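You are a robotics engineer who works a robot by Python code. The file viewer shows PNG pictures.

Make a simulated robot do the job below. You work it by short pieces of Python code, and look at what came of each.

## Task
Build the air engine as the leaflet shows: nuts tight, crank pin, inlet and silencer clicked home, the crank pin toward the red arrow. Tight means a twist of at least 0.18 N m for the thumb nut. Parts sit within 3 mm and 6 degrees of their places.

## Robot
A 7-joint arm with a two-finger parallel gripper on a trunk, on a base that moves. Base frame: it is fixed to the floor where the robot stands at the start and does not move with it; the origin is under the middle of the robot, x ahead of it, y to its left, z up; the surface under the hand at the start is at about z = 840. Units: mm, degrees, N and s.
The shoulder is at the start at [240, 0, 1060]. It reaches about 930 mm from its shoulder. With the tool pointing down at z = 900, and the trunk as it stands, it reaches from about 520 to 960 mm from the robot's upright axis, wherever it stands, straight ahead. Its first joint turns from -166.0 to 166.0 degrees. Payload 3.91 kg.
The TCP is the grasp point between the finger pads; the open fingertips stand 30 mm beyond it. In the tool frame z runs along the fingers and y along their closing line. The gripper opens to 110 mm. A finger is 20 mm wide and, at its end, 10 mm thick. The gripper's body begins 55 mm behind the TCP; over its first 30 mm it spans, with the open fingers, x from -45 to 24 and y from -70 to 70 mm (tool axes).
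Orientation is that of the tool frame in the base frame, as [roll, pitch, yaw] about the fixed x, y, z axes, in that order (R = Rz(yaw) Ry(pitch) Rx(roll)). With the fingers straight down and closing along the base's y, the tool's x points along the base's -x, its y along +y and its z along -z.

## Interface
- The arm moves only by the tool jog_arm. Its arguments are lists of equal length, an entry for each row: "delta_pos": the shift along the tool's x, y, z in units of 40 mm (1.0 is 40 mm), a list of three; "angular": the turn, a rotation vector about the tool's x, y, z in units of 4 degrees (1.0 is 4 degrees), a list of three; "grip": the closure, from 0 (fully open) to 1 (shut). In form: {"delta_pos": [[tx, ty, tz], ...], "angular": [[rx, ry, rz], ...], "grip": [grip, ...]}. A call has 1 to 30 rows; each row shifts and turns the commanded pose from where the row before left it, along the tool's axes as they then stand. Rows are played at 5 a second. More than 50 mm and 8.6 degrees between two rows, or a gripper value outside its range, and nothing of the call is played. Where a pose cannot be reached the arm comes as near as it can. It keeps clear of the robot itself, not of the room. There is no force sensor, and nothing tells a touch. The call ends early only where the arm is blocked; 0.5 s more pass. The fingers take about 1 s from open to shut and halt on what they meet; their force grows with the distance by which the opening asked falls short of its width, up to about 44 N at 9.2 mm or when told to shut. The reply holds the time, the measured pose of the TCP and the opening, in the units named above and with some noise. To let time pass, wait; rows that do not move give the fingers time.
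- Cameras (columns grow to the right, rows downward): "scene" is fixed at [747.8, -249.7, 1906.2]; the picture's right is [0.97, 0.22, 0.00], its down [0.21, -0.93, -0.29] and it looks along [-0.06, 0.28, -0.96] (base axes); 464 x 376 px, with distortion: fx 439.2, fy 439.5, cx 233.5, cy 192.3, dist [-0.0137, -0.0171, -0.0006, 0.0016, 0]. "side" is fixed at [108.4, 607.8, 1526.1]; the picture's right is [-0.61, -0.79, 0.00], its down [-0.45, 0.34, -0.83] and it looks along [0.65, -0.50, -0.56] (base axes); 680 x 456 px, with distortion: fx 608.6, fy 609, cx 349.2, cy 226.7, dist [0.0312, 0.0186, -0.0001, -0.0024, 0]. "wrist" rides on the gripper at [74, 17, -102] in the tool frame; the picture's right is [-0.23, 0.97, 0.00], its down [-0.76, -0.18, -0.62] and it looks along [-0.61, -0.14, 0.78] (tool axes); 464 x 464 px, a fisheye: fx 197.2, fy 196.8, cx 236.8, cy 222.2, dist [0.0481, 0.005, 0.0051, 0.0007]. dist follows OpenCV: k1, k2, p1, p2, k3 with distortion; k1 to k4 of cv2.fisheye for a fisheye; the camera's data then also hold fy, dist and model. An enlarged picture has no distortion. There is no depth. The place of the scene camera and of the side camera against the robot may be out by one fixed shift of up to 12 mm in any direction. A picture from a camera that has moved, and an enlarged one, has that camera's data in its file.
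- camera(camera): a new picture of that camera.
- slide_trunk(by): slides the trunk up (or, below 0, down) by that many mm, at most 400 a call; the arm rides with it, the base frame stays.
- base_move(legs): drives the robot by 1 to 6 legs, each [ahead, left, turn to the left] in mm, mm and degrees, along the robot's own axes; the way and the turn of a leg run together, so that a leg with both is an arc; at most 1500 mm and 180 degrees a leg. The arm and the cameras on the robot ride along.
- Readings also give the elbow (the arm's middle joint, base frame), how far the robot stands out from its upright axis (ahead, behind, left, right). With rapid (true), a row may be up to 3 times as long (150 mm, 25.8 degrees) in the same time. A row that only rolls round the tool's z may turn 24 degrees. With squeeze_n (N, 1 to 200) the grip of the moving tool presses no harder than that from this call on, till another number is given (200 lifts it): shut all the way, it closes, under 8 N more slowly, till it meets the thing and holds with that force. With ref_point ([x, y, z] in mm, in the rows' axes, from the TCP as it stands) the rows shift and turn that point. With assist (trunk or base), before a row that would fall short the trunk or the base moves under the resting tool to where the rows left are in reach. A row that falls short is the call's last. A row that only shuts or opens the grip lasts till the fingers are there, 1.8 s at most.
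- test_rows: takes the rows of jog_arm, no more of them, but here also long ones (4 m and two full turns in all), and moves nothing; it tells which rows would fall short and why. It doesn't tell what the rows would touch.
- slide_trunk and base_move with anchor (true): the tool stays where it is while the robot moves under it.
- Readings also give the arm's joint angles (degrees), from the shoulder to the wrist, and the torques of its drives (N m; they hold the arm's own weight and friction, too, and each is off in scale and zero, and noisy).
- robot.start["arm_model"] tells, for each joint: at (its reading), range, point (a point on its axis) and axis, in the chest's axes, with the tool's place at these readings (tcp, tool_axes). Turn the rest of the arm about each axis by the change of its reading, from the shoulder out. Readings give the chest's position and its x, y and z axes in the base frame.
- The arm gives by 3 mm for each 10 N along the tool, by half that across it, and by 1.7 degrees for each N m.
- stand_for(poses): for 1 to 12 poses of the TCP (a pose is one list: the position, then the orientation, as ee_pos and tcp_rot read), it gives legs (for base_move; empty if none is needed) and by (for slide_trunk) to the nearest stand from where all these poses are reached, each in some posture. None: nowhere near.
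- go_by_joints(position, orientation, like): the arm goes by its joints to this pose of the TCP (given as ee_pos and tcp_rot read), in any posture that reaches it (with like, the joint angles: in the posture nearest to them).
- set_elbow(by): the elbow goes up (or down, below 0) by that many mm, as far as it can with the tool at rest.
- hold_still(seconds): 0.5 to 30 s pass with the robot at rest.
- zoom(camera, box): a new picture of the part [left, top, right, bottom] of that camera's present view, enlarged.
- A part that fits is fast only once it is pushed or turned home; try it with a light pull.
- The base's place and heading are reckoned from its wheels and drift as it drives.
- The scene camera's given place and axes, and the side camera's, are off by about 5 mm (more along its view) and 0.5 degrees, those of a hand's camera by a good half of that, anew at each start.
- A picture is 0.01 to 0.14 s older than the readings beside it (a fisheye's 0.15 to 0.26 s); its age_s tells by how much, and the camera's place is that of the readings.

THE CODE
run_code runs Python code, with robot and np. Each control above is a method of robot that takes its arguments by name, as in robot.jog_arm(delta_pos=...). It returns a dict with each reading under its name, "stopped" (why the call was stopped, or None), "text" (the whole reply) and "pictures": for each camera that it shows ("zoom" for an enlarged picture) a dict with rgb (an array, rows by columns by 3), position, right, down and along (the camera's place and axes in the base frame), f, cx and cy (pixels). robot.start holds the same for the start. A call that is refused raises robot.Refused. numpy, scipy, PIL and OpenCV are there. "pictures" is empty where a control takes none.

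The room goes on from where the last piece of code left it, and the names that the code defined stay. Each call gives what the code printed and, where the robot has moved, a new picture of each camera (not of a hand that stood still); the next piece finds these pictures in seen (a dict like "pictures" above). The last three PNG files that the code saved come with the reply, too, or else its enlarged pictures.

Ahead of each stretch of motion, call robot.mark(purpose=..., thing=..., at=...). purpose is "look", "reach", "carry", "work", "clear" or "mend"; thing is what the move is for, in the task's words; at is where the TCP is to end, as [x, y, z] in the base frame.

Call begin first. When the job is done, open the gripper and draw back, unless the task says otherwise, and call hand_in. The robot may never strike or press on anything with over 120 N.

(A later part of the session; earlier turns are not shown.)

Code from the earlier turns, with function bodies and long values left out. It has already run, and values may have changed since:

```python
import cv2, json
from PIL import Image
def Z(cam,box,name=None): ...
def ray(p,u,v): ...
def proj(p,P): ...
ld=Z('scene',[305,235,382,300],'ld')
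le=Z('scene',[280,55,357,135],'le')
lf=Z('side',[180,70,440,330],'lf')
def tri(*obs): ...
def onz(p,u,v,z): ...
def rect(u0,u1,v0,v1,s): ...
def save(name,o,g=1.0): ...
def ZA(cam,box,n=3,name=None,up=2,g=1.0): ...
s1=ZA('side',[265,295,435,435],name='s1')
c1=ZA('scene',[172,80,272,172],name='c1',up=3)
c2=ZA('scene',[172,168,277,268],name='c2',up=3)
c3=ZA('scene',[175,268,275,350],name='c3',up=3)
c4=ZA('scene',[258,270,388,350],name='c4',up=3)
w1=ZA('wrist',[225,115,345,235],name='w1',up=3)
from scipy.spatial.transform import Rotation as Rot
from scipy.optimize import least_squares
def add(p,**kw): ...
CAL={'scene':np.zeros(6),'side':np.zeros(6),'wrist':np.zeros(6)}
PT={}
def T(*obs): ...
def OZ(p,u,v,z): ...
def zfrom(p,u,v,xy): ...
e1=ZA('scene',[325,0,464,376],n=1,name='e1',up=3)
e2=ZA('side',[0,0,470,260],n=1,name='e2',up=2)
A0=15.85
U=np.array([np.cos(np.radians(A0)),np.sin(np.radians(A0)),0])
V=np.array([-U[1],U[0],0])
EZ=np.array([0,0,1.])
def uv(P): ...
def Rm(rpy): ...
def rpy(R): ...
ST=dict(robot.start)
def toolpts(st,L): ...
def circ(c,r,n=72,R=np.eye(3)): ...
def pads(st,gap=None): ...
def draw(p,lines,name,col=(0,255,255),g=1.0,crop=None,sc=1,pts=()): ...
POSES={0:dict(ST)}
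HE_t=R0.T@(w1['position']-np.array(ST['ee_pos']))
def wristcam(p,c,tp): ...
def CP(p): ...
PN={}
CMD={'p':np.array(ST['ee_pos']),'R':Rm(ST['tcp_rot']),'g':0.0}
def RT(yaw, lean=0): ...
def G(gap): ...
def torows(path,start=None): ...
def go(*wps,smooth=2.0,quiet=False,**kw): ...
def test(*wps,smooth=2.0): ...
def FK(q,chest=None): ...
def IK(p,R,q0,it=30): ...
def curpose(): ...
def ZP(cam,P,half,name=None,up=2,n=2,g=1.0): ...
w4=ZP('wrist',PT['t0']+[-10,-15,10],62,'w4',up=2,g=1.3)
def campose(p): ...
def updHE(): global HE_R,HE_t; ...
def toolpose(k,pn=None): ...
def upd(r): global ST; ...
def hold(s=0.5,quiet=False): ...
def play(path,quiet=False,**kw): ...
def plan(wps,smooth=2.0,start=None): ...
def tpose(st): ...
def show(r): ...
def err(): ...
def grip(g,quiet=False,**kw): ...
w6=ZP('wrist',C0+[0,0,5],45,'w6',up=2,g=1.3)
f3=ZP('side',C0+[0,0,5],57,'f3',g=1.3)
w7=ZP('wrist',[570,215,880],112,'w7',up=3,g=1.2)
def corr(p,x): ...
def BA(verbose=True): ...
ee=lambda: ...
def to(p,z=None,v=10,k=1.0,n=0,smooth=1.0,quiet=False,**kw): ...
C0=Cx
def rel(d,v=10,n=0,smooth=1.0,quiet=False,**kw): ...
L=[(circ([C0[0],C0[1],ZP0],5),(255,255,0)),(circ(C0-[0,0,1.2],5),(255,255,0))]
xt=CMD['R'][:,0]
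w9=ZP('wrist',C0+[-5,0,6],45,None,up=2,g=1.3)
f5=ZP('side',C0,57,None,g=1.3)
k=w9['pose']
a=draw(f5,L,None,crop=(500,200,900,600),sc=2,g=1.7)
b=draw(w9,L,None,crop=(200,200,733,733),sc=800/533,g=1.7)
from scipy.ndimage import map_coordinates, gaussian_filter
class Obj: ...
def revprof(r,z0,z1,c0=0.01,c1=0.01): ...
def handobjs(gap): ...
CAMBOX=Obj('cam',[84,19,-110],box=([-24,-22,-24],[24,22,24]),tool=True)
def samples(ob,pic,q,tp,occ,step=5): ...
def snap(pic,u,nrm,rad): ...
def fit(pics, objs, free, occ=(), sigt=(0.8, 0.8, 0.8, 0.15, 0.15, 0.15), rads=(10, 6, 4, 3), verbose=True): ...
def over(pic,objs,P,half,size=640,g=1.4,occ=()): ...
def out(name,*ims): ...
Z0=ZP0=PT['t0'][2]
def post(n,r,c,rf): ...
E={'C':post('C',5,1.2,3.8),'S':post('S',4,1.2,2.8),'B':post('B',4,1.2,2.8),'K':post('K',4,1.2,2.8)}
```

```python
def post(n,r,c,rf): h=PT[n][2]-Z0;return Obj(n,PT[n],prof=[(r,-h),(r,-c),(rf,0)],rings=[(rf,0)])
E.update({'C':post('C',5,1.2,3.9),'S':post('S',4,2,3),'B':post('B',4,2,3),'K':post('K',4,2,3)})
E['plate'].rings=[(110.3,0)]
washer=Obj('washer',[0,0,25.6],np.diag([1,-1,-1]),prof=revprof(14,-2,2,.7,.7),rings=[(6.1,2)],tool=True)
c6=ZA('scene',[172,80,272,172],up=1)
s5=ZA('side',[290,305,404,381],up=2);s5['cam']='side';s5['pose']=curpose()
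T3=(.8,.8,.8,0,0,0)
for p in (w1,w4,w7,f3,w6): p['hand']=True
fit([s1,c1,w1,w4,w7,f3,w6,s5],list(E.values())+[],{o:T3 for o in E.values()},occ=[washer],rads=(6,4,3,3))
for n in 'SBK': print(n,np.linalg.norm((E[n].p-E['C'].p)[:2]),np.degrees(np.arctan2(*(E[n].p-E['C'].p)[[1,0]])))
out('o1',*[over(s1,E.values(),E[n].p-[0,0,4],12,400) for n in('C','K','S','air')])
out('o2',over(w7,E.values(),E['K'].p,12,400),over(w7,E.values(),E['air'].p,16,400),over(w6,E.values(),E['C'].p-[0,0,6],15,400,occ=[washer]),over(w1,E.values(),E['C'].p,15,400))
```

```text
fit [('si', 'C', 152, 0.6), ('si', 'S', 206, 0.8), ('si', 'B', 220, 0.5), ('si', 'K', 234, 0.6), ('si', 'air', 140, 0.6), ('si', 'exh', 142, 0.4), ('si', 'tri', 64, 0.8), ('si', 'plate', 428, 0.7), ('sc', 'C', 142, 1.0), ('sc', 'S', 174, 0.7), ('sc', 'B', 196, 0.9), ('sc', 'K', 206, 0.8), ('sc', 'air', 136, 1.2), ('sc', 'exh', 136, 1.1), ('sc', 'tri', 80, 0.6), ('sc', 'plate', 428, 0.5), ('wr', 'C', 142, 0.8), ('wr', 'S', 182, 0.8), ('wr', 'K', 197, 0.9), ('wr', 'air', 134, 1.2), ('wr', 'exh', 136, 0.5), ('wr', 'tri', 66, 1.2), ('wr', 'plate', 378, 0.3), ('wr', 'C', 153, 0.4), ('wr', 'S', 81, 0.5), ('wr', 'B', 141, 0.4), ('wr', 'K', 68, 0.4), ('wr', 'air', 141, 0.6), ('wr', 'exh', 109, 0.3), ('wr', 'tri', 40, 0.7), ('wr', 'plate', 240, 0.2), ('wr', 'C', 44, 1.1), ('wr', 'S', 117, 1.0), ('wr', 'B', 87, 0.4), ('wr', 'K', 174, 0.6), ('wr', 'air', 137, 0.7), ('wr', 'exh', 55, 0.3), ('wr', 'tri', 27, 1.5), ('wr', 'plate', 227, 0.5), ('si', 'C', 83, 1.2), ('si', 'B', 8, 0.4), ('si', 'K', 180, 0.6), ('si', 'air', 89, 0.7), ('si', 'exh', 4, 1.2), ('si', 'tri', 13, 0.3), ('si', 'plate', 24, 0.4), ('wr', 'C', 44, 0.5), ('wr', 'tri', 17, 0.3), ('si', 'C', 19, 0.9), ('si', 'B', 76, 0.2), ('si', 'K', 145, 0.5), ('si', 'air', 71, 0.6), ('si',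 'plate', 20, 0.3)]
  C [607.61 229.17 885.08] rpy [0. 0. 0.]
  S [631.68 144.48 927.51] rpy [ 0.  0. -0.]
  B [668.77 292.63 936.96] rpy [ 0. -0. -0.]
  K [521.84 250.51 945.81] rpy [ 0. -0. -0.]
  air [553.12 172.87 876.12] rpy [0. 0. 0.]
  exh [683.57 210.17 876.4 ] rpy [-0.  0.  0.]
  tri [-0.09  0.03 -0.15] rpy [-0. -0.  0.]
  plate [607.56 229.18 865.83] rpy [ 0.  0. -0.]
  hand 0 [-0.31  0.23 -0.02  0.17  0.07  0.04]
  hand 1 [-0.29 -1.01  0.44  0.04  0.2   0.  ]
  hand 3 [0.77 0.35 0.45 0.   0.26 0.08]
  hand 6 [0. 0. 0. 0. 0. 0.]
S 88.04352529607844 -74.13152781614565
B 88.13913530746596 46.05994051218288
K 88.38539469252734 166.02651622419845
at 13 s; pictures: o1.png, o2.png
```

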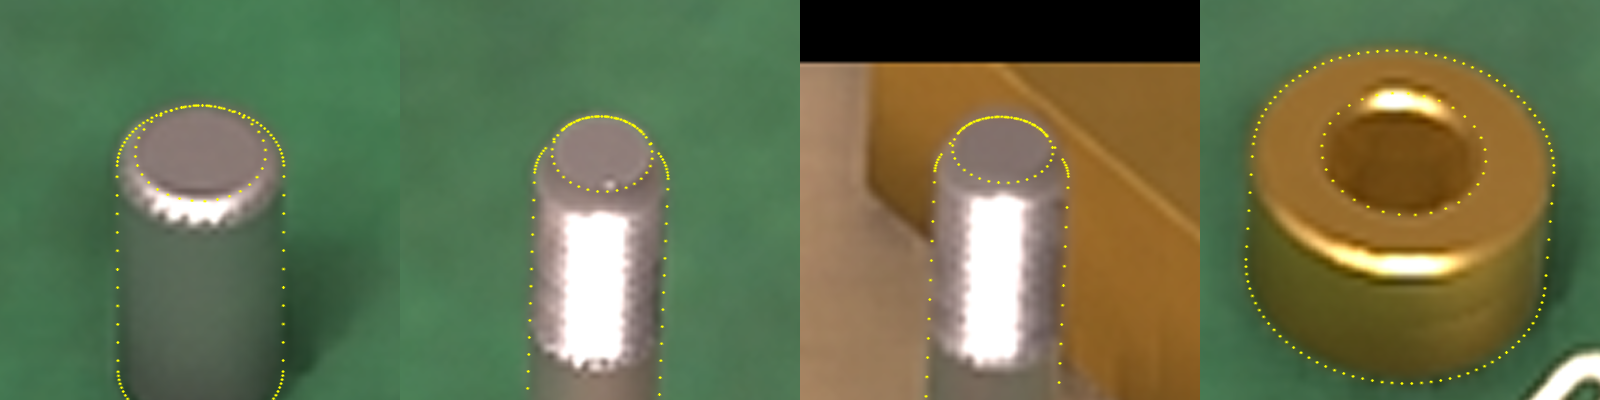

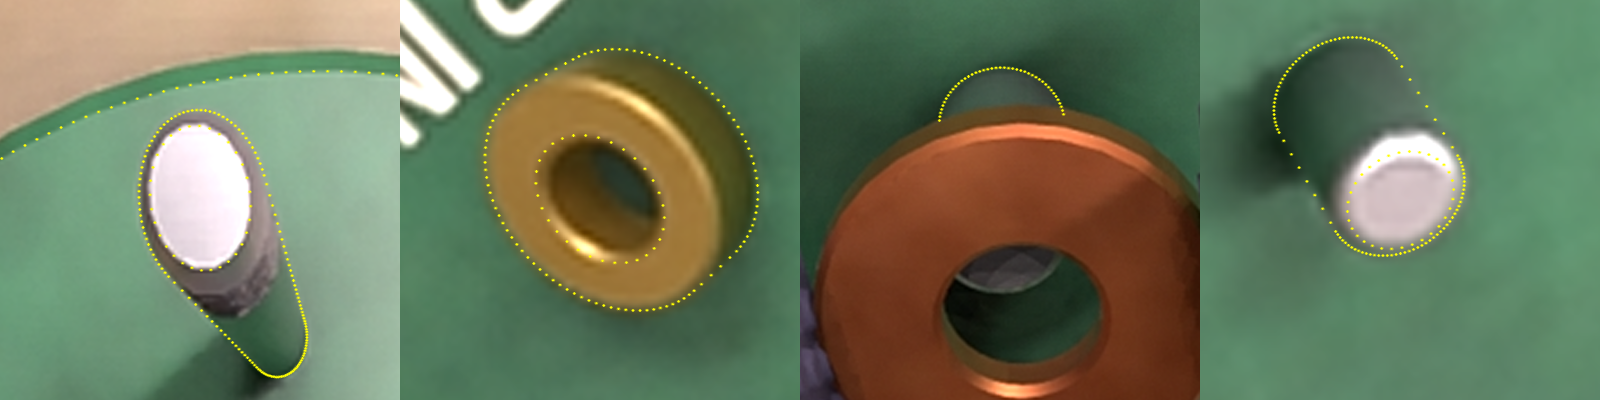

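```python
E['C']=Obj('C',E['C'].p+[0,0,.3],prof=[(5,-19.4),(5,-1.4),(3.6,0)],rings=[(3.6,0)])
ENG=list(E.values())
def wide():
    k=curpose();o=[]
    for box in ([130,30,340,240],):
        p=ZA('wrist',box,n=2,up=2);p['cam']='wrist';p['pose']=k;o.append(p)
    return o
def carryPN():
    k=curpose()
    if k not in PN: PN[k]=np.zeros(6)
    return k
def hand(): return toolpose(curpose())
def wp(o): return o.world(hand())
washer.R=Rot.from_euler('y',-36,degrees=True).as_matrix()@np.diag([1,-1,-1]);washer.p=np.array([0,0,21.])
print(wp(washer)[1][:,2])
wd=wide()
fit(wd+[w9],ENG,{},occ=[washer],rads=(8,5,3))
out('o1',over(f5,ENG+[washer],wp(washer)[0],22),over(w9,ENG+[washer],wp(washer)[0],22))
```

```text
[-0.59  0.05  0.81]
fit [('wr', 'S', 60, 1.7), ('wr', 'B', 61, 0.2), ('wr', 'K', 139, 1.5), ('wr', 'air', 136, 0.6), ('wr', 'tri', 8, 1.3), ('wr', 'plate', 292, 0.4)]
  hand 6 [ 0.95  0.75 -1.18  0.27 -0.19  0.12]
at 13 s; pictures: o1.png
```

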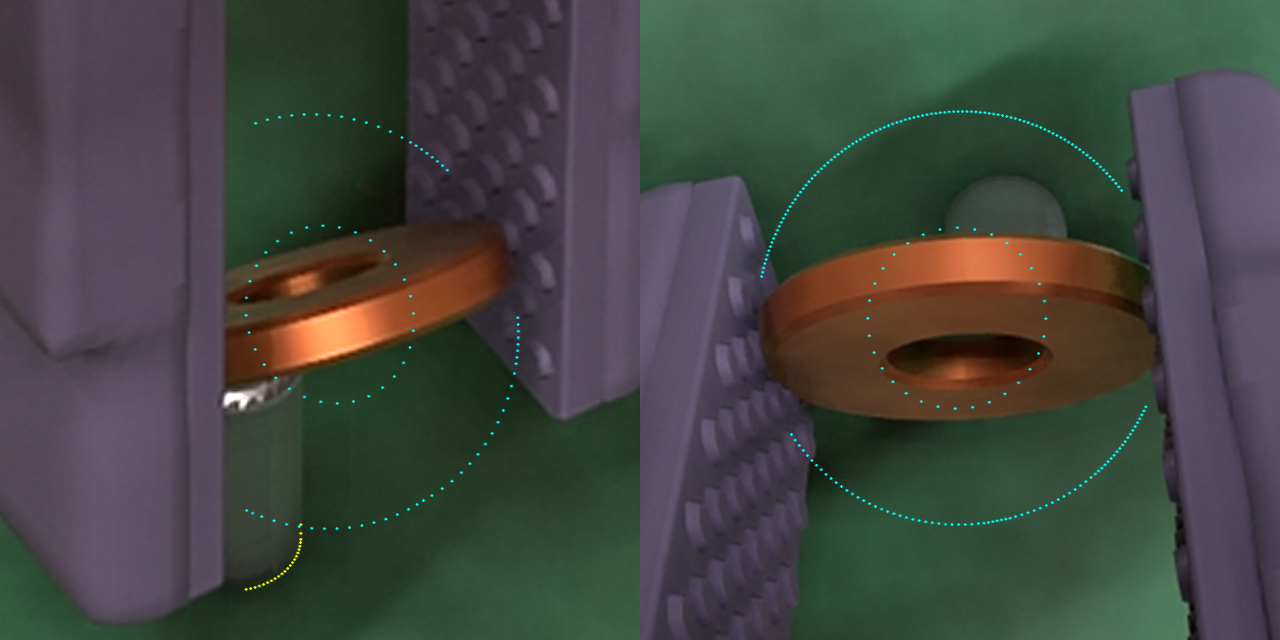

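```python
washer.R=Rot.from_euler('y',37,degrees=True).as_matrix()@np.diag([1,-1,-1]);washer.p=np.array([0,0,20.5])
fit(wd+[w9,f5],ENG+[washer],{washer:(1.5,.3,1.5,3,5,0)},rads=(12,8,5,3))
print(wp(washer)[0],hand()[0],CMD['p'])
out('o1',over(f5,ENG+[washer],wp(washer)[0],22),over(w9,ENG+[washer],wp(washer)[0],22))
```

```text
fit [('wr', 'C', 48, 0.7), ('wr', 'S', 59, 1.2), ('wr', 'B', 60, 1.2), ('wr', 'K', 143, 0.6), ('wr', 'air', 136, 0.7), ('wr', 'tri', 8, 1.2), ('wr', 'plate', 291, 0.4), ('wr', 'washer', 106, 0.5), ('wr', 'C', 52, 0.5), ('wr', 'washer', 176, 0.7), ('si', 'C', 42, 0.8), ('si', 'K', 192, 0.5), ('si', 'air', 87, 0.7), ('si', 'plate', 16, 0.4), ('si', 'washer', 83, 0.5)]
  washer [-0.28  0.24 19.49] rpy [172.2  38.6  -4.8]
  hand 6 [ 1.21  0.8  -1.56  0.28  0.11  0.06]
[598.78 228.7  895.75] [598.51 228.4  915.24] [598.31 228.01 915.77]
at 13 s; pictures: o1.png
```

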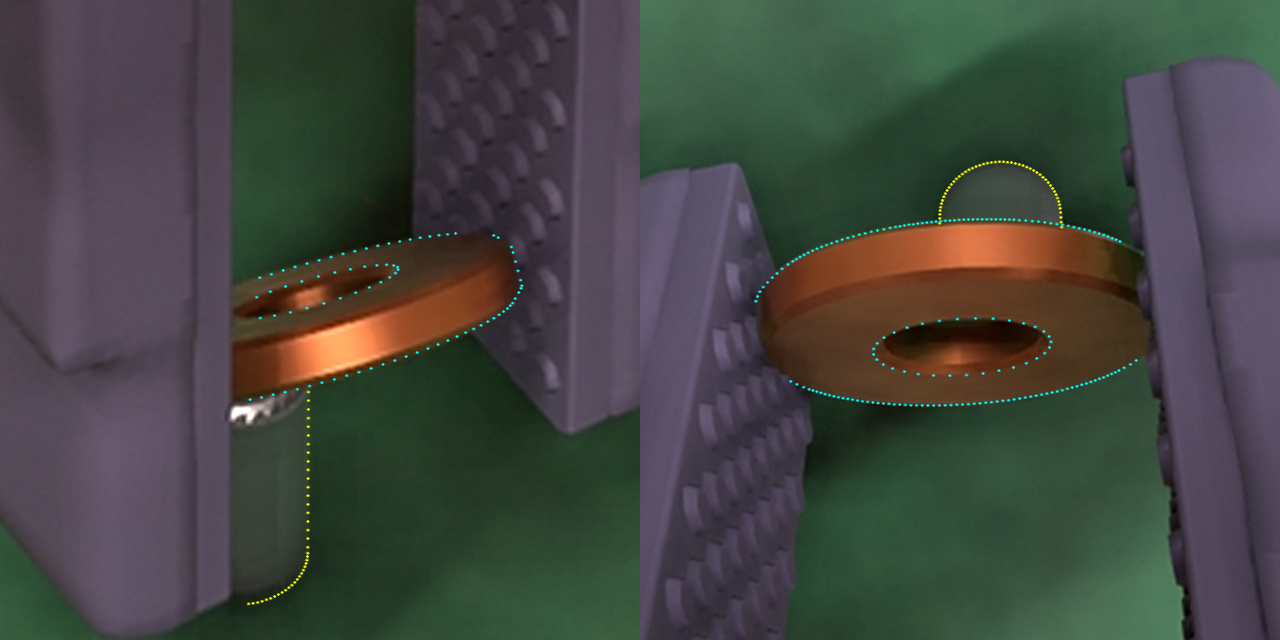

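```python
rel([-.8,.8,-9.0],v=3);hold(quiet=True)
w9=ZP('wrist',E['C'].p+[-5,0,2],45,None);f5=ZP('side',E['C'].p,57,None);wd=wide();carryPN()
washer.R=Rot.from_euler('y',5,degrees=True).as_matrix()@np.diag([1,-1,-1])
fit(wd+[w9,f5],ENG+[washer],{washer:(1.5,.3,1.5,3,8,0)},rads=(14,10,8,5,3))
print(wp(washer)[0],wp(washer)[1][:,2],hand()[0],CMD['p'])
out('o1',over(f5,ENG+[washer],wp(washer)[0],22),over(w9,ENG+[washer],wp(washer)[0],22))
```

```text
t 14.1 pos [596.2 228.7 908.3] err [-1.31 -0.11  1.53] [-0.01 -0.1  -0.1 ] cam [0.8 0.8 2. ] gap 26.2 q [27.3, 98.2, -86.7, 119.0, -81.4, 89.0, -83.0] tq [-0.4, 15.99, 7.25, -0.56, -0.47, -0.34, -0.05] elb [570.9, -131.4, 1116.7] 
fit [('wr', 'S', 52, 1.1), ('wr', 'B', 53, 0.6), ('wr', 'K', 138, 0.5), ('wr', 'air', 136, 0.4), ('wr', 'tri', 8, 1.3), ('wr', 'plate', 281, 0.3), ('wr', 'washer', 105, 0.6), ('wr', 'washer', 193, 0.4), ('si', 'C', 25, 1.0), ('si', 'B', 11, 2.9), ('si', 'K', 189, 0.6), ('si', 'air', 90, 0.5), ('si', 'plate', 14, 0.2), ('si', 'washer', 81, 0.6)]
  washer [-0.3   0.13 18.66] rpy [175.3  18.9  -1. ]
  hand 7 [0.34 0.17 1.99 0.25 0.06 0.  ]
[596.97 229.15 891.53] [ 0.31 -0.11  0.94] [596.64 228.97 910.19] [597.51 228.81 906.77]
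at 15 s; pictures: scene, wrist, side, o1.png
```

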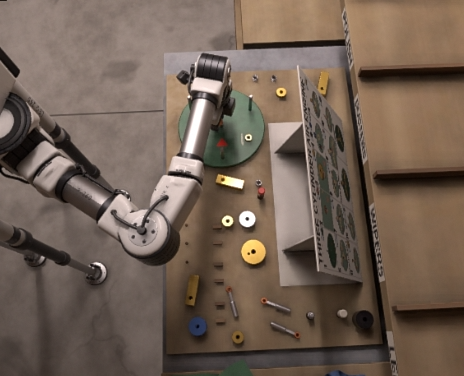

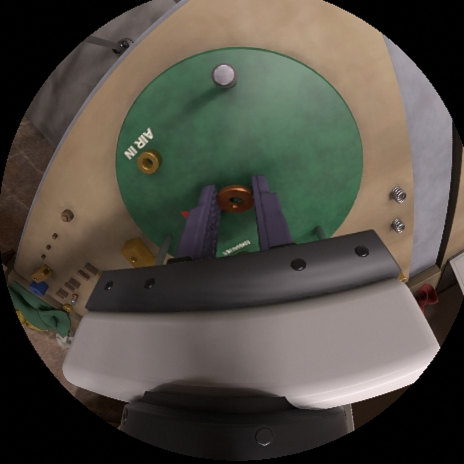

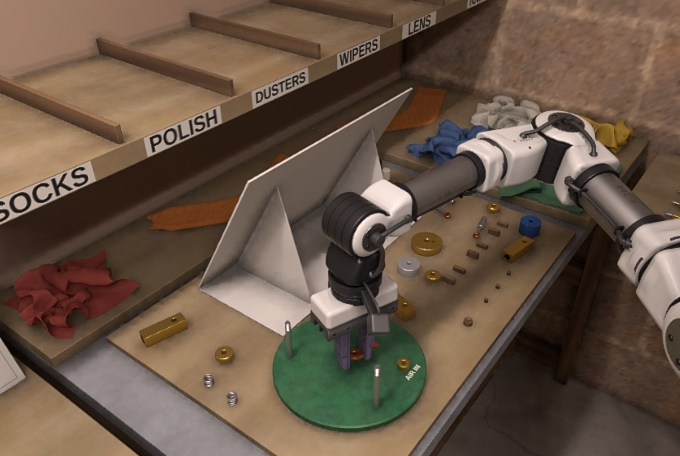

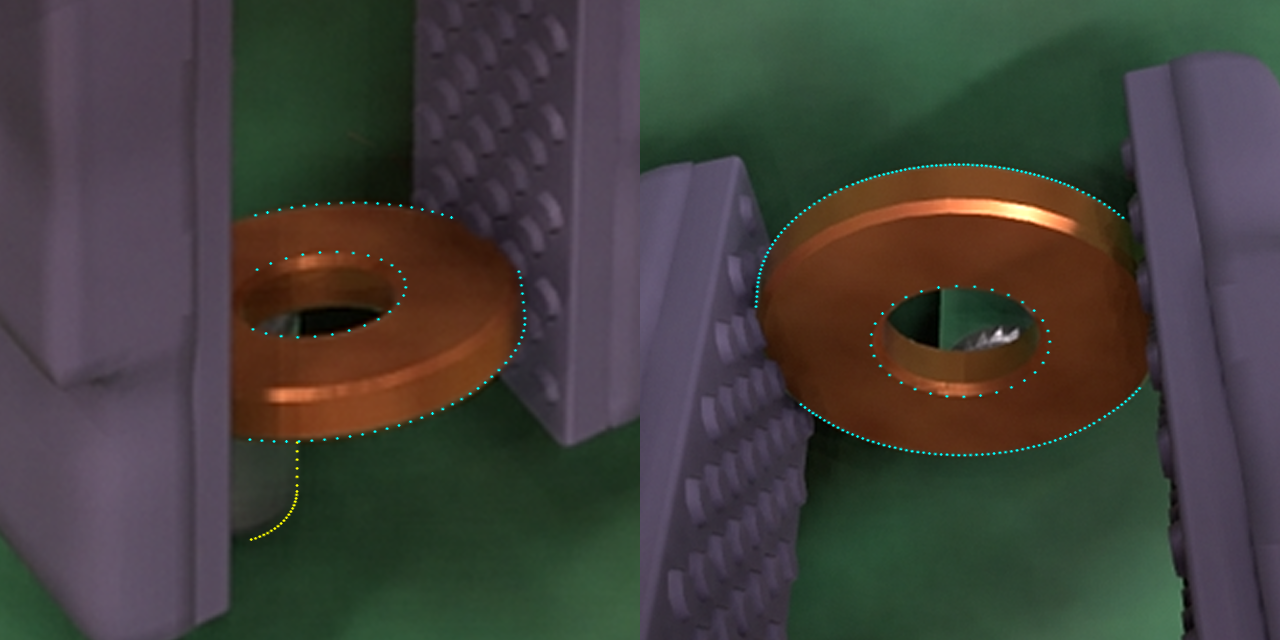

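```python
def carryPN():
    k=curpose()
    if k not in PN:
        p,R=tpose(ST);PN[k]=np.r_[ST['cam'][0]-(p+R@HE_t),0,0,0]*[.7,.7,.9,1,1,1]
    return k
rel([0,0,-4.3],v=3);hold(quiet=True)
w9=ZP('wrist',E['C'].p+[-5,0,2],45,None);f5=ZP('side',E['C'].p,57,None);wd=wide();carryPN()
washer.R=Rot.from_euler('y',3,degrees=True).as_matrix()@np.diag([1,-1,-1])
fit(wd+[w9,f5],ENG+[washer],{washer:(1.5,.3,1.5,3,8,0)},rads=(14,10,8,5,3))
print(wp(washer)[0],wp(washer)[1][:,2],hand()[0],CMD['p'])
out('o1',over(f5,ENG+[washer],wp(washer)[0],22,480),over(w9,ENG+[washer],wp(washer)[0],22,480))
```

```text
t 15.4 pos [595.5 228.7 906.2] err [-2.01 -0.11  3.73] [ 0.1  -0.01 -0.1 ] cam [ 1.8 -0.2 -0.2] gap 25.9 q [27.4, 97.9, -87.1, 119.1, -81.8, 88.6, -83.2] tq [0.78, 16.26, 7.71, -0.22, -0.37, 0.17, -0.04] elb [573.5, -131.5, 1112.6] 
fit [('wr', 'S', 45, 1.6), ('wr', 'B', 48, 0.4), ('wr', 'K', 141, 0.5), ('wr', 'air', 136, 0.5), ('wr', 'tri', 8, 1.2), ('wr', 'plate', 277, 0.3), ('wr', 'washer', 100, 0.6), ('wr', 'washer', 191, 0.4), ('si', 'C', 17, 0.9), ('si', 'B', 11, 0.8), ('si', 'K', 189, 0.6), ('si', 'air', 90, 0.5), ('si', 'plate', 14, 0.2), ('si', 'washer', 78, 0.5)]
  washer [-0.29  0.06 18.23] rpy [177.1   3.9  -0.2]
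  hand 8 [1.76 0.04 0.09 0.26 0.09 0.05]
[597.65 228.79 887.86] [ 0.06 -0.06  1.  ] [597.36 228.64 906.09] [597.51 228.81 902.47]
at 16 s; pictures: scene, wrist, side, o1.png
```

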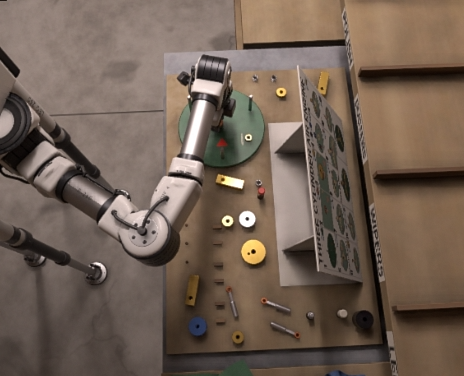

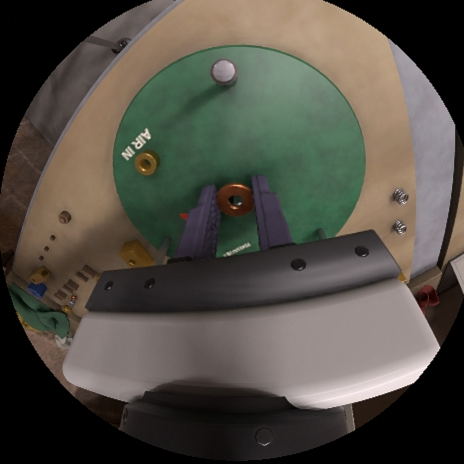

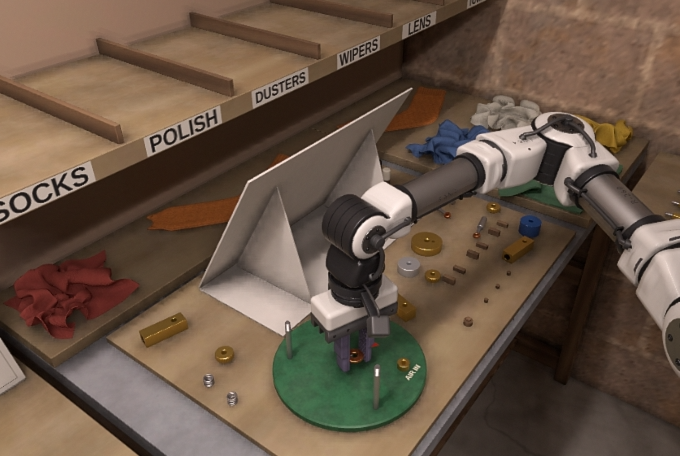

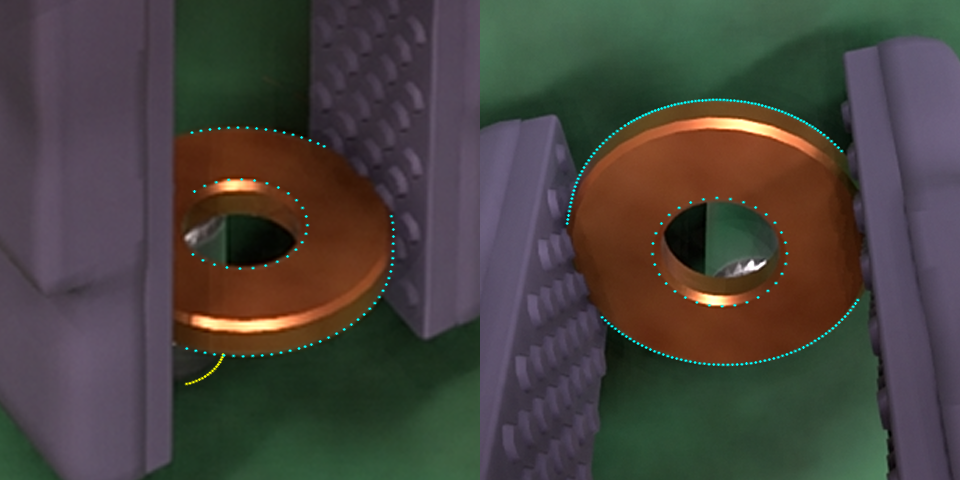

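```python
def level(o,R=None):
    R=hand()[1] if R is None else R
    n=(R@o.R)[:,2];a=np.cross(n,EZ);return Rot.from_rotvec(a/max(np.linalg.norm(a),1e-9)*np.arcsin(np.linalg.norm(a))).as_matrix()
Rc=level(washer)@CMD['R'];Rt=level(washer)@hand()[1]
tg=E['C'].p+[0,0,2+1.8]-Rt@washer.p
go(dict(p=CMD['p']+[0,0,6],v=6),dict(p=tg,R=Rc,v=4,w=2),smooth=1);hold(quiet=True)
def look(o,tgt,free=(.7,.3,.7,1,2,0),occ=(),half=22,rads=(10,6,4,3),extra=(),size=480,hw=45,ctr=None):
    global w9,f5,wd
    carryPN();c=wp(o)[0] if ctr is None else np.array(ctr)
    w9=ZP('wrist',c,hw,None);f5=ZP('side',c,57,None);wd=wide()
    fit(wd+[w9,f5],ENG+[o]+list(extra),{o:free},rads=rads,occ=occ,verbose=False)
    p,R=wp(o);print(o.name,'in hand',o.p,'world',p,'axis',R[:,2].round(3),'yaw',rpy(R)[2].round(1),'to target',np.array(tgt)-p,'| hand-cmd',hand()[0]-CMD['p'],'PN',PN[curpose()])
    out('o1',over(f5,ENG+[o]+list(extra),c,half,size,occ=occ),over(w9,ENG+[o]+list(extra),c,half,size,occ=occ))
    return np.array(tgt)-p
d=look(washer,E['C'].p)
```

```text
t 17.2 pos [608.4 229.3 905.4] err [ 2.24 -0.87 -1.92] [ 0.22  0.3  -0.1 ] cam [-0.3  1.4  1.5] gap 25.9 q [25.2, 100.0, -88.6, 117.8, -83.7, 90.2, -82.4] tq [-0.31, 18.64, 9.65, -0.66, -0.16, 0.16, -0.04] elb [577.7, -120.6, 1126.6] 
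washer in hand [-0.19  0.08 17.99] world [608.91 228.59 888.77] axis [ 0.01 -0.    1.  ] yaw 175.1 to target [-1.31  0.58 -3.39] | hand-cmd [ 1.54 -0.63 -0.63] PN [-0.6   0.24  1.29  0.17  0.06  0.07]
at 18 s; pictures: scene, wrist, side, o1.png
```

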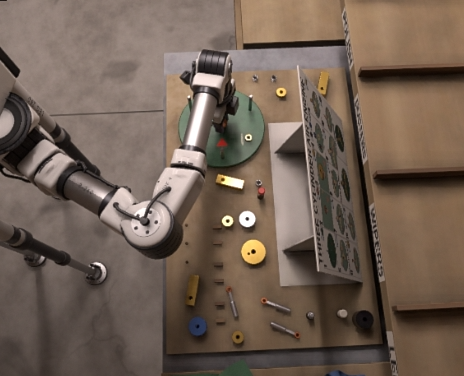

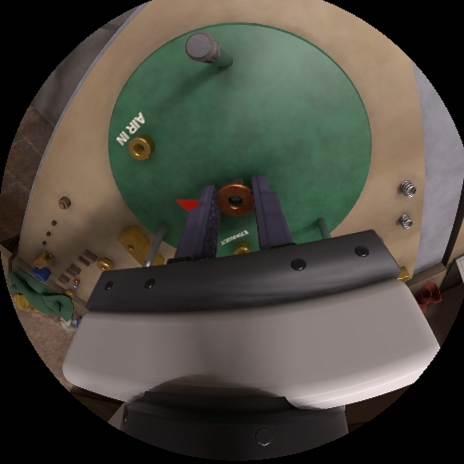

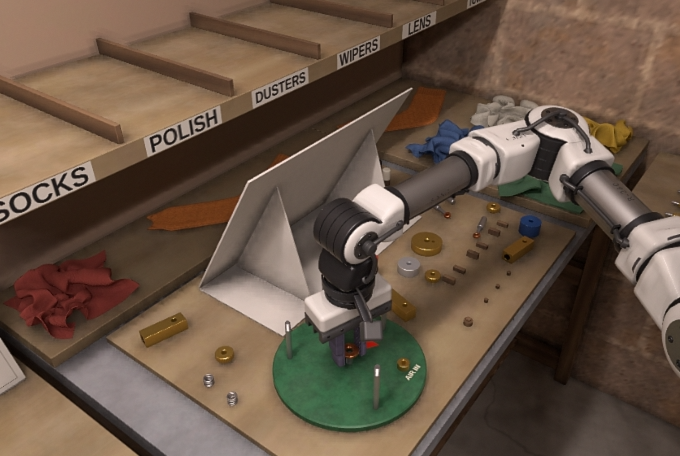

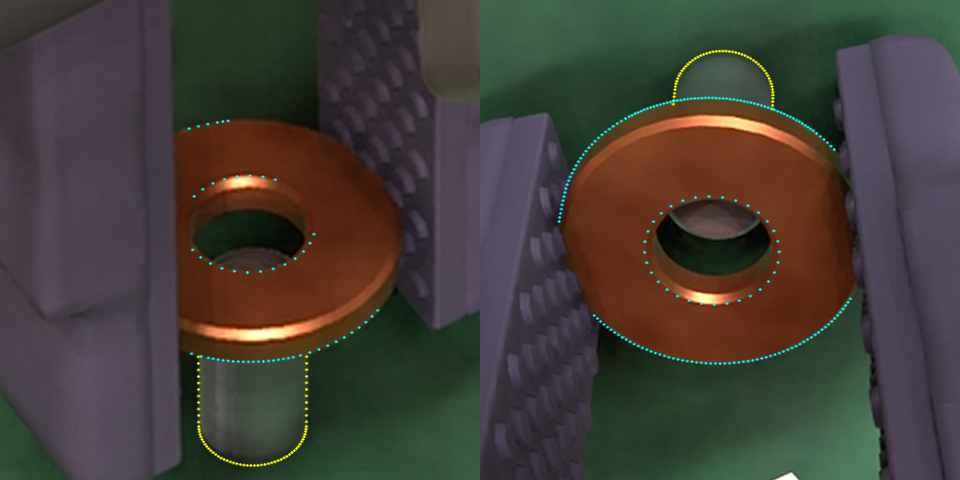

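```python
rel([d[0],d[1],-1.8],v=2);hold(quiet=True)
d=look(washer,E['C'].p,free=(.2,.1,.2,.5,.5,0))
```

```text
t 18.4 pos [605.8 230.4 907.2] err [ 0.95 -0.35  1.68] [ 0.22  0.3  -0.1 ] cam [ 0.4 -1.6 -0.9] gap 25.9 q [25.1, 100.1, -88.6, 118.0, -83.7, 90.2, -82.1] tq [-0.09, 18.4, 10.07, -0.46, -0.16, 0.09, -0.03] elb [577.7, -120.6, 1126.6] 
washer in hand [-0.18  0.1  17.96] world [607.68 229.37 888.76] axis [ 0.01 -0.01  1.  ] yaw 175.1 to target [-0.08 -0.2  -3.38] | hand-cmd [ 1.63 -0.45  1.13] PN [ 0.58 -0.   -0.54  0.17  0.08  0.09]
at 19 s; pictures: scene, wrist, side, o1.png
```

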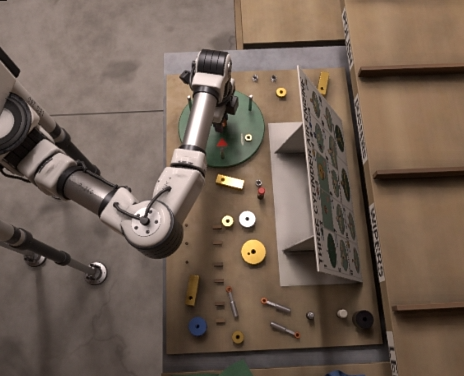

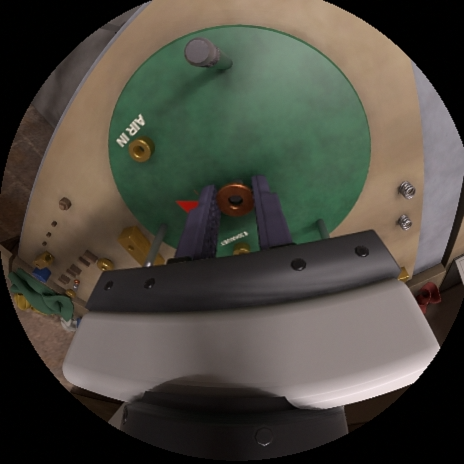

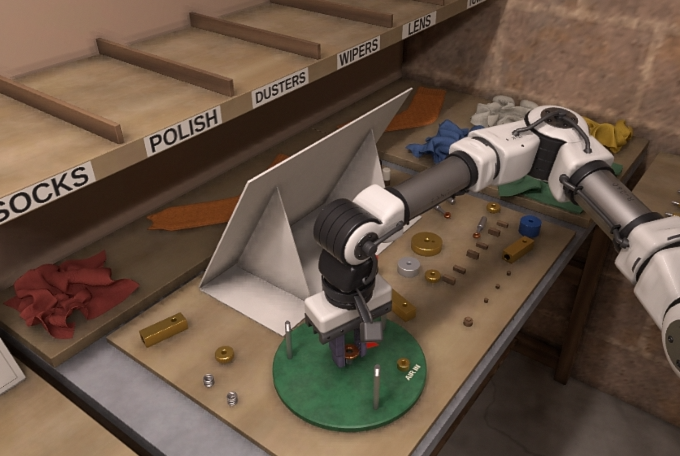

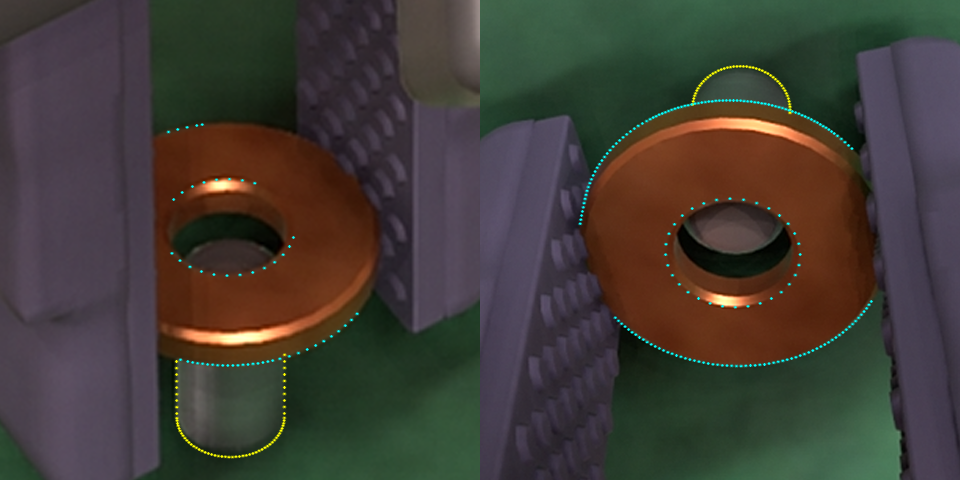

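```python
robot.mark(purpose='carry',thing='washer',at=[607,230,899])
rel([0,-.1,-4.5],v=2);hold(quiet=True)
d=look(washer,E['C'].p,free=(.3,.2,.5,2,3,0))
```

```text
t 19.9 pos [605.8 230.1 900.4] err [ 0.95 -0.55 -0.62] [ 0.21  0.2  -0.1 ] cam [-0.5  0.8  1.3] gap 25.9 q [25.1, 99.7, -89.2, 118.2, -84.3, 89.8, -81.9] tq [-0.31, 18.01, 9.78, -0.12, -0.08, 0.02, -0.03] elb [575.2, -119.0, 1124.9] 
washer in hand [-0.2   0.11 18.01] world [607.02 229.3  883.53] axis [-0.   -0.01  1.  ] yaw 175.1 to target [ 0.58 -0.14  1.85] | hand-cmd [ 0.93 -0.43  0.45] PN [-0.02  0.12  1.07  0.18  0.01  0.06]
at 20 s; pictures: scene, wrist, side, o1.png
```

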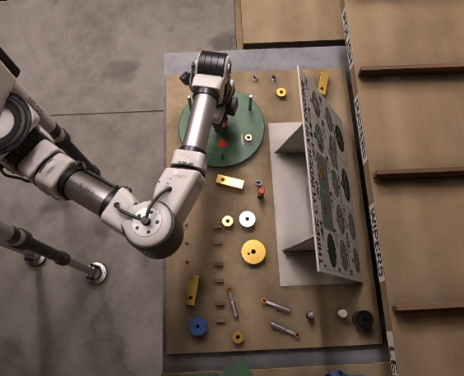

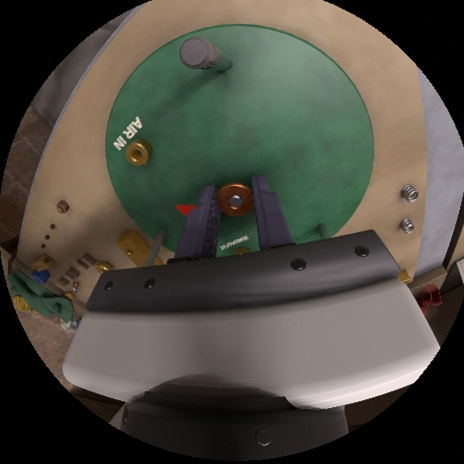

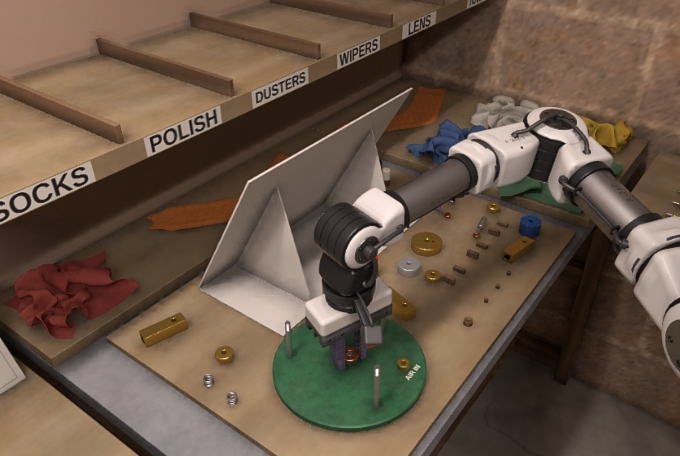

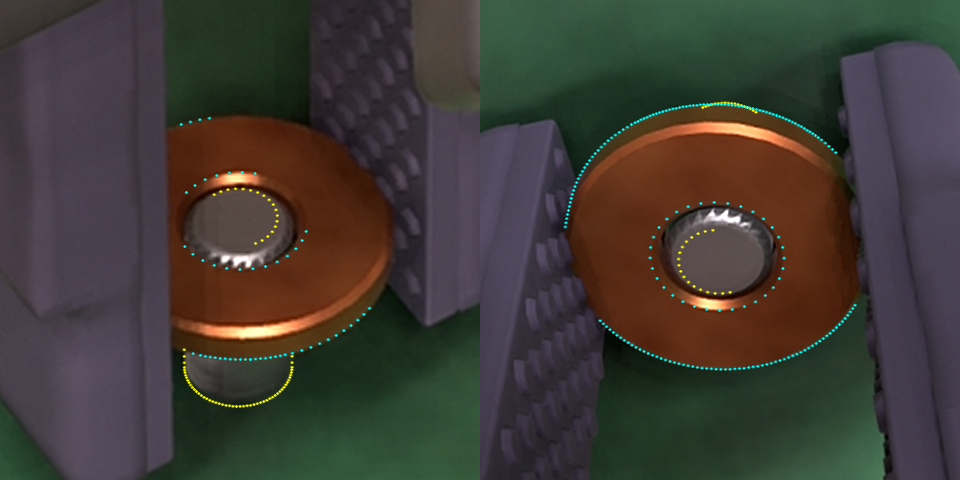

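```python
def seg(a,b,st=6): a=np.array(a,float);b=np.array(b,float);return np.linspace(a,b,int(np.linalg.norm(b-a)/st)+2)
LTL=T((ld,89,211),(lf,515,31))[0];LTR=T((le,134,48),(lf,230,194))[0];LBR=T((le,343,308),(lf,146,380))[0];LBL=LBR+LTL-LTR
g1=T((e2,796,560),(e1,888,378))[0];print(uv(LTL),uv(LTR),uv(LBR))
def UV(u,v,z): return u*U+v*V+z*EZ
ga=OZ(e2,897,899,855.5);gb=OZ(e2,1140,694,855.5);print(uv(ga),uv(gb))
ENV={'leaf':np.vstack([seg(LTL+(LBL-LTL)*t,LTR+(LBR-LTR)*t,8) for t in np.linspace(0,1,40)])-3*U}
for nm,g_ in(('gus1',ga),('gus2',gb)):
    top=UV(LTR@U+(LTR[2]-1075)*.57-3,g_@V,1075);ENV[nm]=np.vstack([seg(g_,top),seg(g_,UV(LBR@U,g_@V,856))])
su=T((e1,1085,622),(e2,974,214))[0];print(uv(su))
ENV['shelf']=np.vstack([seg(UV(su@U+du,-700,z),UV(su@U+du,500,z),10) for du,z in((0,su[2]),(0,su[2]+26),(12,su[2]+55),(30,su[2]),(60,su[2]),(90,su[2]))])
for n in 'SBK': ENV[n]=np.vstack([seg(E[n].p+d_,[*(E[n].p+d_)[:2],Z0],4) for d_ in 4*np.array([[1,0,0],[-1,0,0],[0,1,0],[0,-1,0]])])
def cylpts(c,r,z0,z1): return np.vstack([circ([c[0],c[1],z],r,16) for z in np.linspace(z0,z1,3)]+[circ([c[0],c[1],z1],r/2,8)])
def boxpts(p,R,lo,hi): return p+np.array([[x,y,z] for x in np.linspace(lo[0],hi[0],int((hi[0]-lo[0])/4)+2) for y in np.linspace(lo[1],hi[1],int((hi[1]-lo[1])/4)+2) for z in(lo[2],hi[2])])@R.T
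ZB=853.0
PT['black']=OZ(c4,1141,667,ZB+35.5)
for n,r_ in dict(silver=20,blue=20,black=20,crank=29,nut1=14,nut2=14,nut3=14,spr1=7,spr2=7,spr3=7,pin=8,sil=9,inlet=8,air=9,exh=9).items(): ENV[n]=cylpts(PT[n],r_,ZB,PT[n][2]+.5)
def Rz(a): return Rot.from_euler('z',a,degrees=True).as_matrix()
def az(d): return float(np.degrees(np.arctan2(d[1],d[0])))
CY={'cylA':az(PT['cA1']+PT['cA2']-PT['cA3']-PT['cA4']),'cylB':az(PT['cB1']+PT['cB2']-PT['cB3']-PT['cB4']),'cylC':az(PT['cC1']-PT['cC4'])};print(CY)
for n in CY: ENV[n]=boxpts(PT[n],Rz(CY[n]),[-16,-11,-19],[53,11,0])
for i,(p_,u_,v_,h) in enumerate(((c2,613,667,10),(c2,618,846,7),(c2,627,1093,10),(c3,614,175,7),(c3,624,490,10),(c3,633,728,7))):
    ENV['blk%d'%i]=boxpts(OZ(p_,u_,v_,ZB+h),Rz(A0),[-11.5,-4.5,-h],[11.5,4.5,0])
def sdbox(P,lo,hi):
    lo=np.array(lo,float);hi=np.array(hi,float);q=np.abs(P-(lo+hi)/2)-(hi-lo)/2;return np.linalg.norm(np.maximum(q,0),axis=1)+np.minimum(q.max(1),0)
def sdcap(P,a,b,r):
    t=np.clip((P-a)@(b-a)/((b-a)@(b-a)),0,1);return np.linalg.norm(P-a-t[:,None]*(b-a),axis=1)-r
def sdcyl(P,c,ax,r,h):
    z=(P-c)@ax;q=np.stack([np.linalg.norm(P-c-z[:,None]*ax,axis=1)-r,np.abs(z)-h],1);return np.linalg.norm(np.maximum(q,0),axis=1)+np.minimum(q.max(1),0)
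def clear(p,R,gap,q,skip=(),held=None):
    _,_,pts,axs=FK(q);res={};g=gap/2;W=p-205*R[:,2]
    for n,P in ENV.items():
        if n in skip: continue
        L=(P-p)@R;La=L.copy();La[:,1]=np.abs(La[:,1])
        d={'fing':np.minimum(sdbox(La,[-10,g,-60],[10,g+11,30]),sdbox(La,[-10,g,-60],[10,g+15,9])),'body':np.minimum(sdbox(L,[-25,-70,-115],[25,70,-55]),sdbox(L,[-46,-30,-115],[0,30,-62])),
           'cam':sdbox(L,[62,-3,-133],[104,41,-90]),'wrist':np.minimum(sdcyl(L,np.array([0,0,-150.]),EZ,52,38),sdcyl(P,W,axs[5],46,60)),'arm':np.minimum(sdcap(P,W,pts[3],48),sdcap(P,pts[3],pts[1],62))}
        if held is not None: d['held']=sdbox(L,*held)
        for k,v in d.items(): res[(k,n)]=v.min()
    return res
def check(path,skip=(),thr=22,held=None,start=None,q0=None):
    q=np.array(ST['joint angles'] if q0 is None else q0);best={};emax=0;c=start or CMD;pp,Rp=c['p'],c['R'];q7=[]
    for i,(p,R,g) in enumerate(path):
        q,e=IK(p,R,q);emax=max(emax,e);q7.append(q[6])
        for pq in ((p+pp)/2,p):
            for k,v in clear(pq,R,110*(1-g) if g<.999 else ST['finger_gap'],q,skip,held).items():
                if v<best.get(k,(1e9,))[0]: best[k]=(v,i)
        pp=p
    print(len(path),'rows; ik',round(emax,1),'q',q.round(0),'q7',round(min(q7)),round(max(q7)),'elbow',FK(q)[2][3].round(0),{'%s/%s'%k:(round(float(v[0])),v[1]) for k,v in sorted(best.items(),key=lambda kv:kv[1]) if v[0]<(thr if k[0] not in('fing','held') else thr/2)})
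    return q
def P_(*wps,smooth=2.0,**kw):
    pa=plan(wps,smooth);check(pa,**kw);return pa
def tst(pa):
    if len(pa)>30: pa=pa[len(pa)%2==0::2]
    print(robot.test_rows(**torows(pa))['text'])
rel([0.3,0,-2.6],v=3,quiet=True)
robot.mark(purpose='clear',thing='washer',at=CMD['p'].tolist())
grip(G(42))
CR=PT['crank'].copy();crank_dir=az(PT['chole']-PT['crank']);print(CR,crank_dir)
pa=P_(dict(p=CMD['p']+[0,0,70],R=RT(-8),v=30),dict(p=[CR[0]-15,CR[1]+25,972],R=RT(-50),g=G(76)),dict(p=[CR[0],CR[1],918],v=30));tst(pa)
```

```text
[ 813.7 -356.4 1116.9] [ 811.3   63.5 1118.6] [962.7  62.5 857.8]
[781.6 -21.4 855.5] [ 782.  -274.8  855.5]
[ 899.9 -252.2 1164.4]
{'cylA': -1.2591668939747482, 'cylB': 94.73306812636964, 'cylC': 90.69133007084316}
t 21.9 pos [605.7 229.6 899.9] err [ 0.55 -1.05  1.48] [ 0.22  0.3  -0.  ] cam [ 1.4  2.  -1. ] gap 42.3 q [24.9, 99.6, -89.5, 118.2, -84.5, 89.6, -81.8] tq [-0.46, 18.62, 9.82, -0.5, -0.21, 0.17, -0.04] elb [576.5, -116.9, 1121.7] 
[759.73 -70.62 868.27] -143.59003293409205
14 rows; ik 0.0 q [ 57.  97. -87.  98. -83.  92. -89.] q7 -89 -82 elbow [ 465. -280. 1105.] {}
every row is in reach
at 22 s; pictures: scene, wrist, side
```

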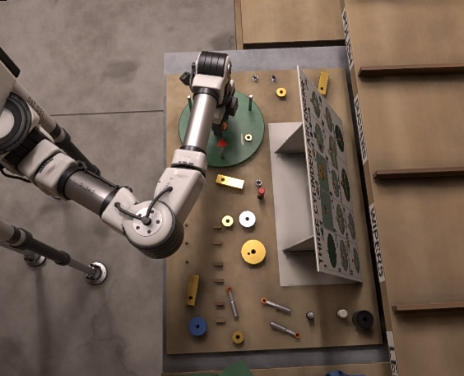

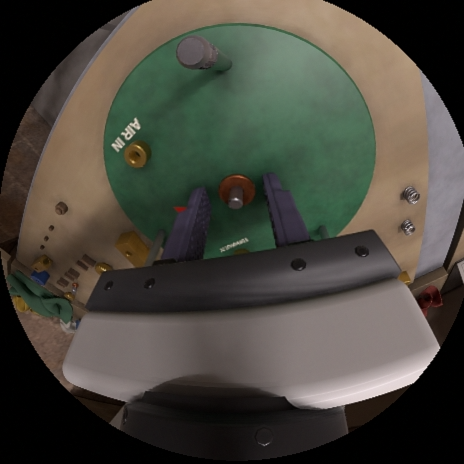

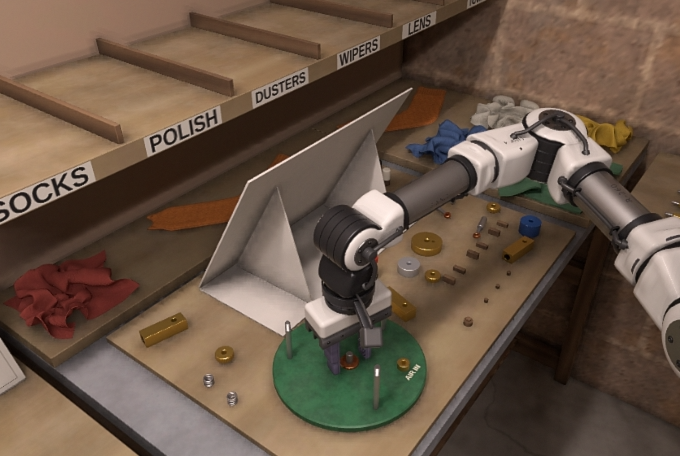

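```python
hold(quiet=True);carryPN()
w9=ZP('wrist',E['C'].p-[0,0,6],45,None);f5=ZP('side',E['C'].p,57,None);wd=wide()
wash2=Obj('washer',[*E['C'].p[:2],Z0+2],prof=washer.prof,rings=[])
fit(wd,[E[n] for n in('S','B','K','air','plate','tri')],{},occ=[wash2])
out('o1',over(f5,[E['C'],wash2],E['C'].p-[0,0,8],20,560),over(w9,[E['C'],wash2],E['C'].p-[0,0,8],20,560))
keep=dict(w=w9,f=f5,wd=wd)
robot.mark(purpose='reach',thing='crank disc',at=[CR[0],CR[1],885])
play(pa);hold(quiet=True)
```

```text
fit [('wr', 'S', 60, 0.9), ('wr', 'B', 52, 1.2), ('wr', 'K', 188, 1.2), ('wr', 'air', 138, 0.9), ('wr', 'plate', 206, 2.0), ('wr', 'tri', 6, 1.5)]
  hand 12 [ 0.45  0.89 -1.95  0.2  -0.06 -0.23]
t 25.6 pos [760.4 -71.8 917.1] err [ 0.67 -1.18 -0.9 ] [0.09 0.21 0.1 ] cam [ 1.6 -1.2  1.1] gap 75.9 q [56.6, 96.0, -86.6, 97.0, -83.4, 92.7, -89.2] tq [0.22, 21.86, 10.64, 0.41, -0.17, 0.03, -0.01] elb [467.8, -278.7, 1103.8]
at 26 s; pictures: scene, wrist, side, o1.png
```

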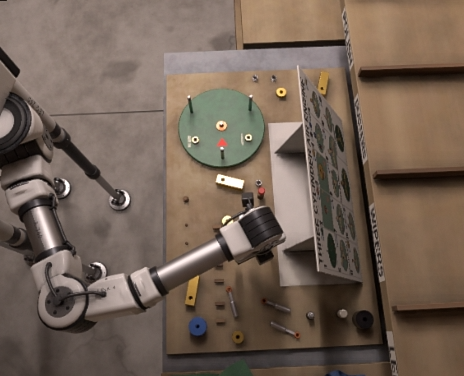

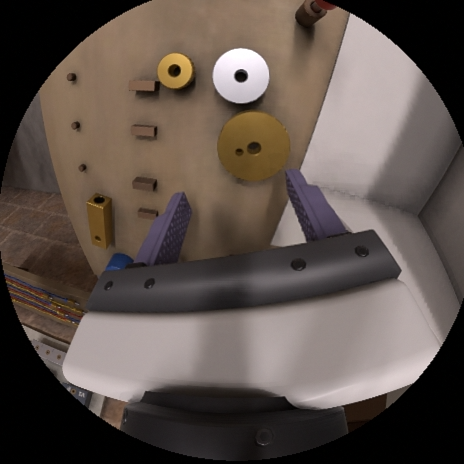

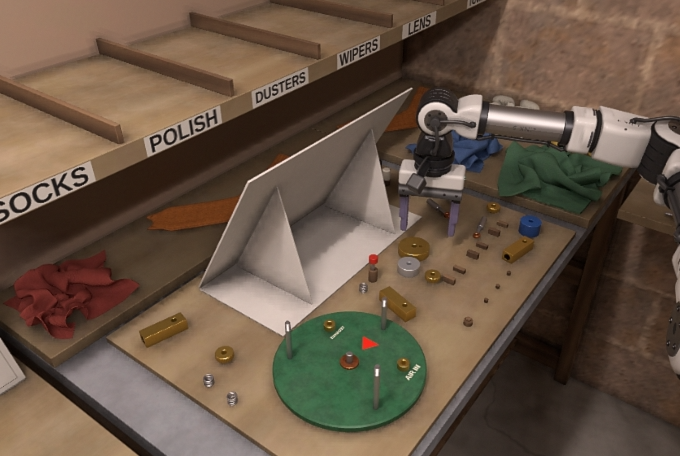

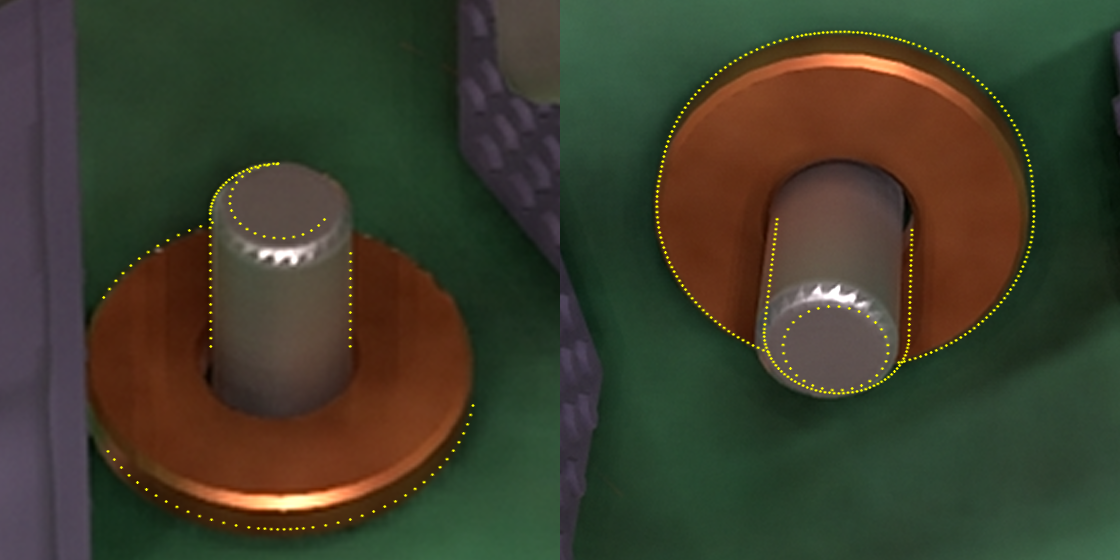

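```python
carryPN()
w10=ZP('wrist',[740,-30,868],80,'w10');f6=ZP('side',[735,-30,868],70,'f6',g=1.3)
for p in (w10,f6): print({n:proj(CP(p),PT[n]).round(0).tolist() for n in['crank','chole','silver','nut1','pin']})
```

```text
{'crank': [462.0, 823.0], 'chole': [405.0, 832.0], 'silver': [496.0, 297.0], 'nut1': [157.0, 232.0], 'pin': [1225.0, -768.0]}
{'crank': [756.0, 323.0], 'chole': [818.0, 333.0], 'silver': [582.0, 543.0], 'nut1': [814.0, 646.0], 'pin': [237.0, 484.0]}
at 26 s; pictures: w10.png, f6.png
```

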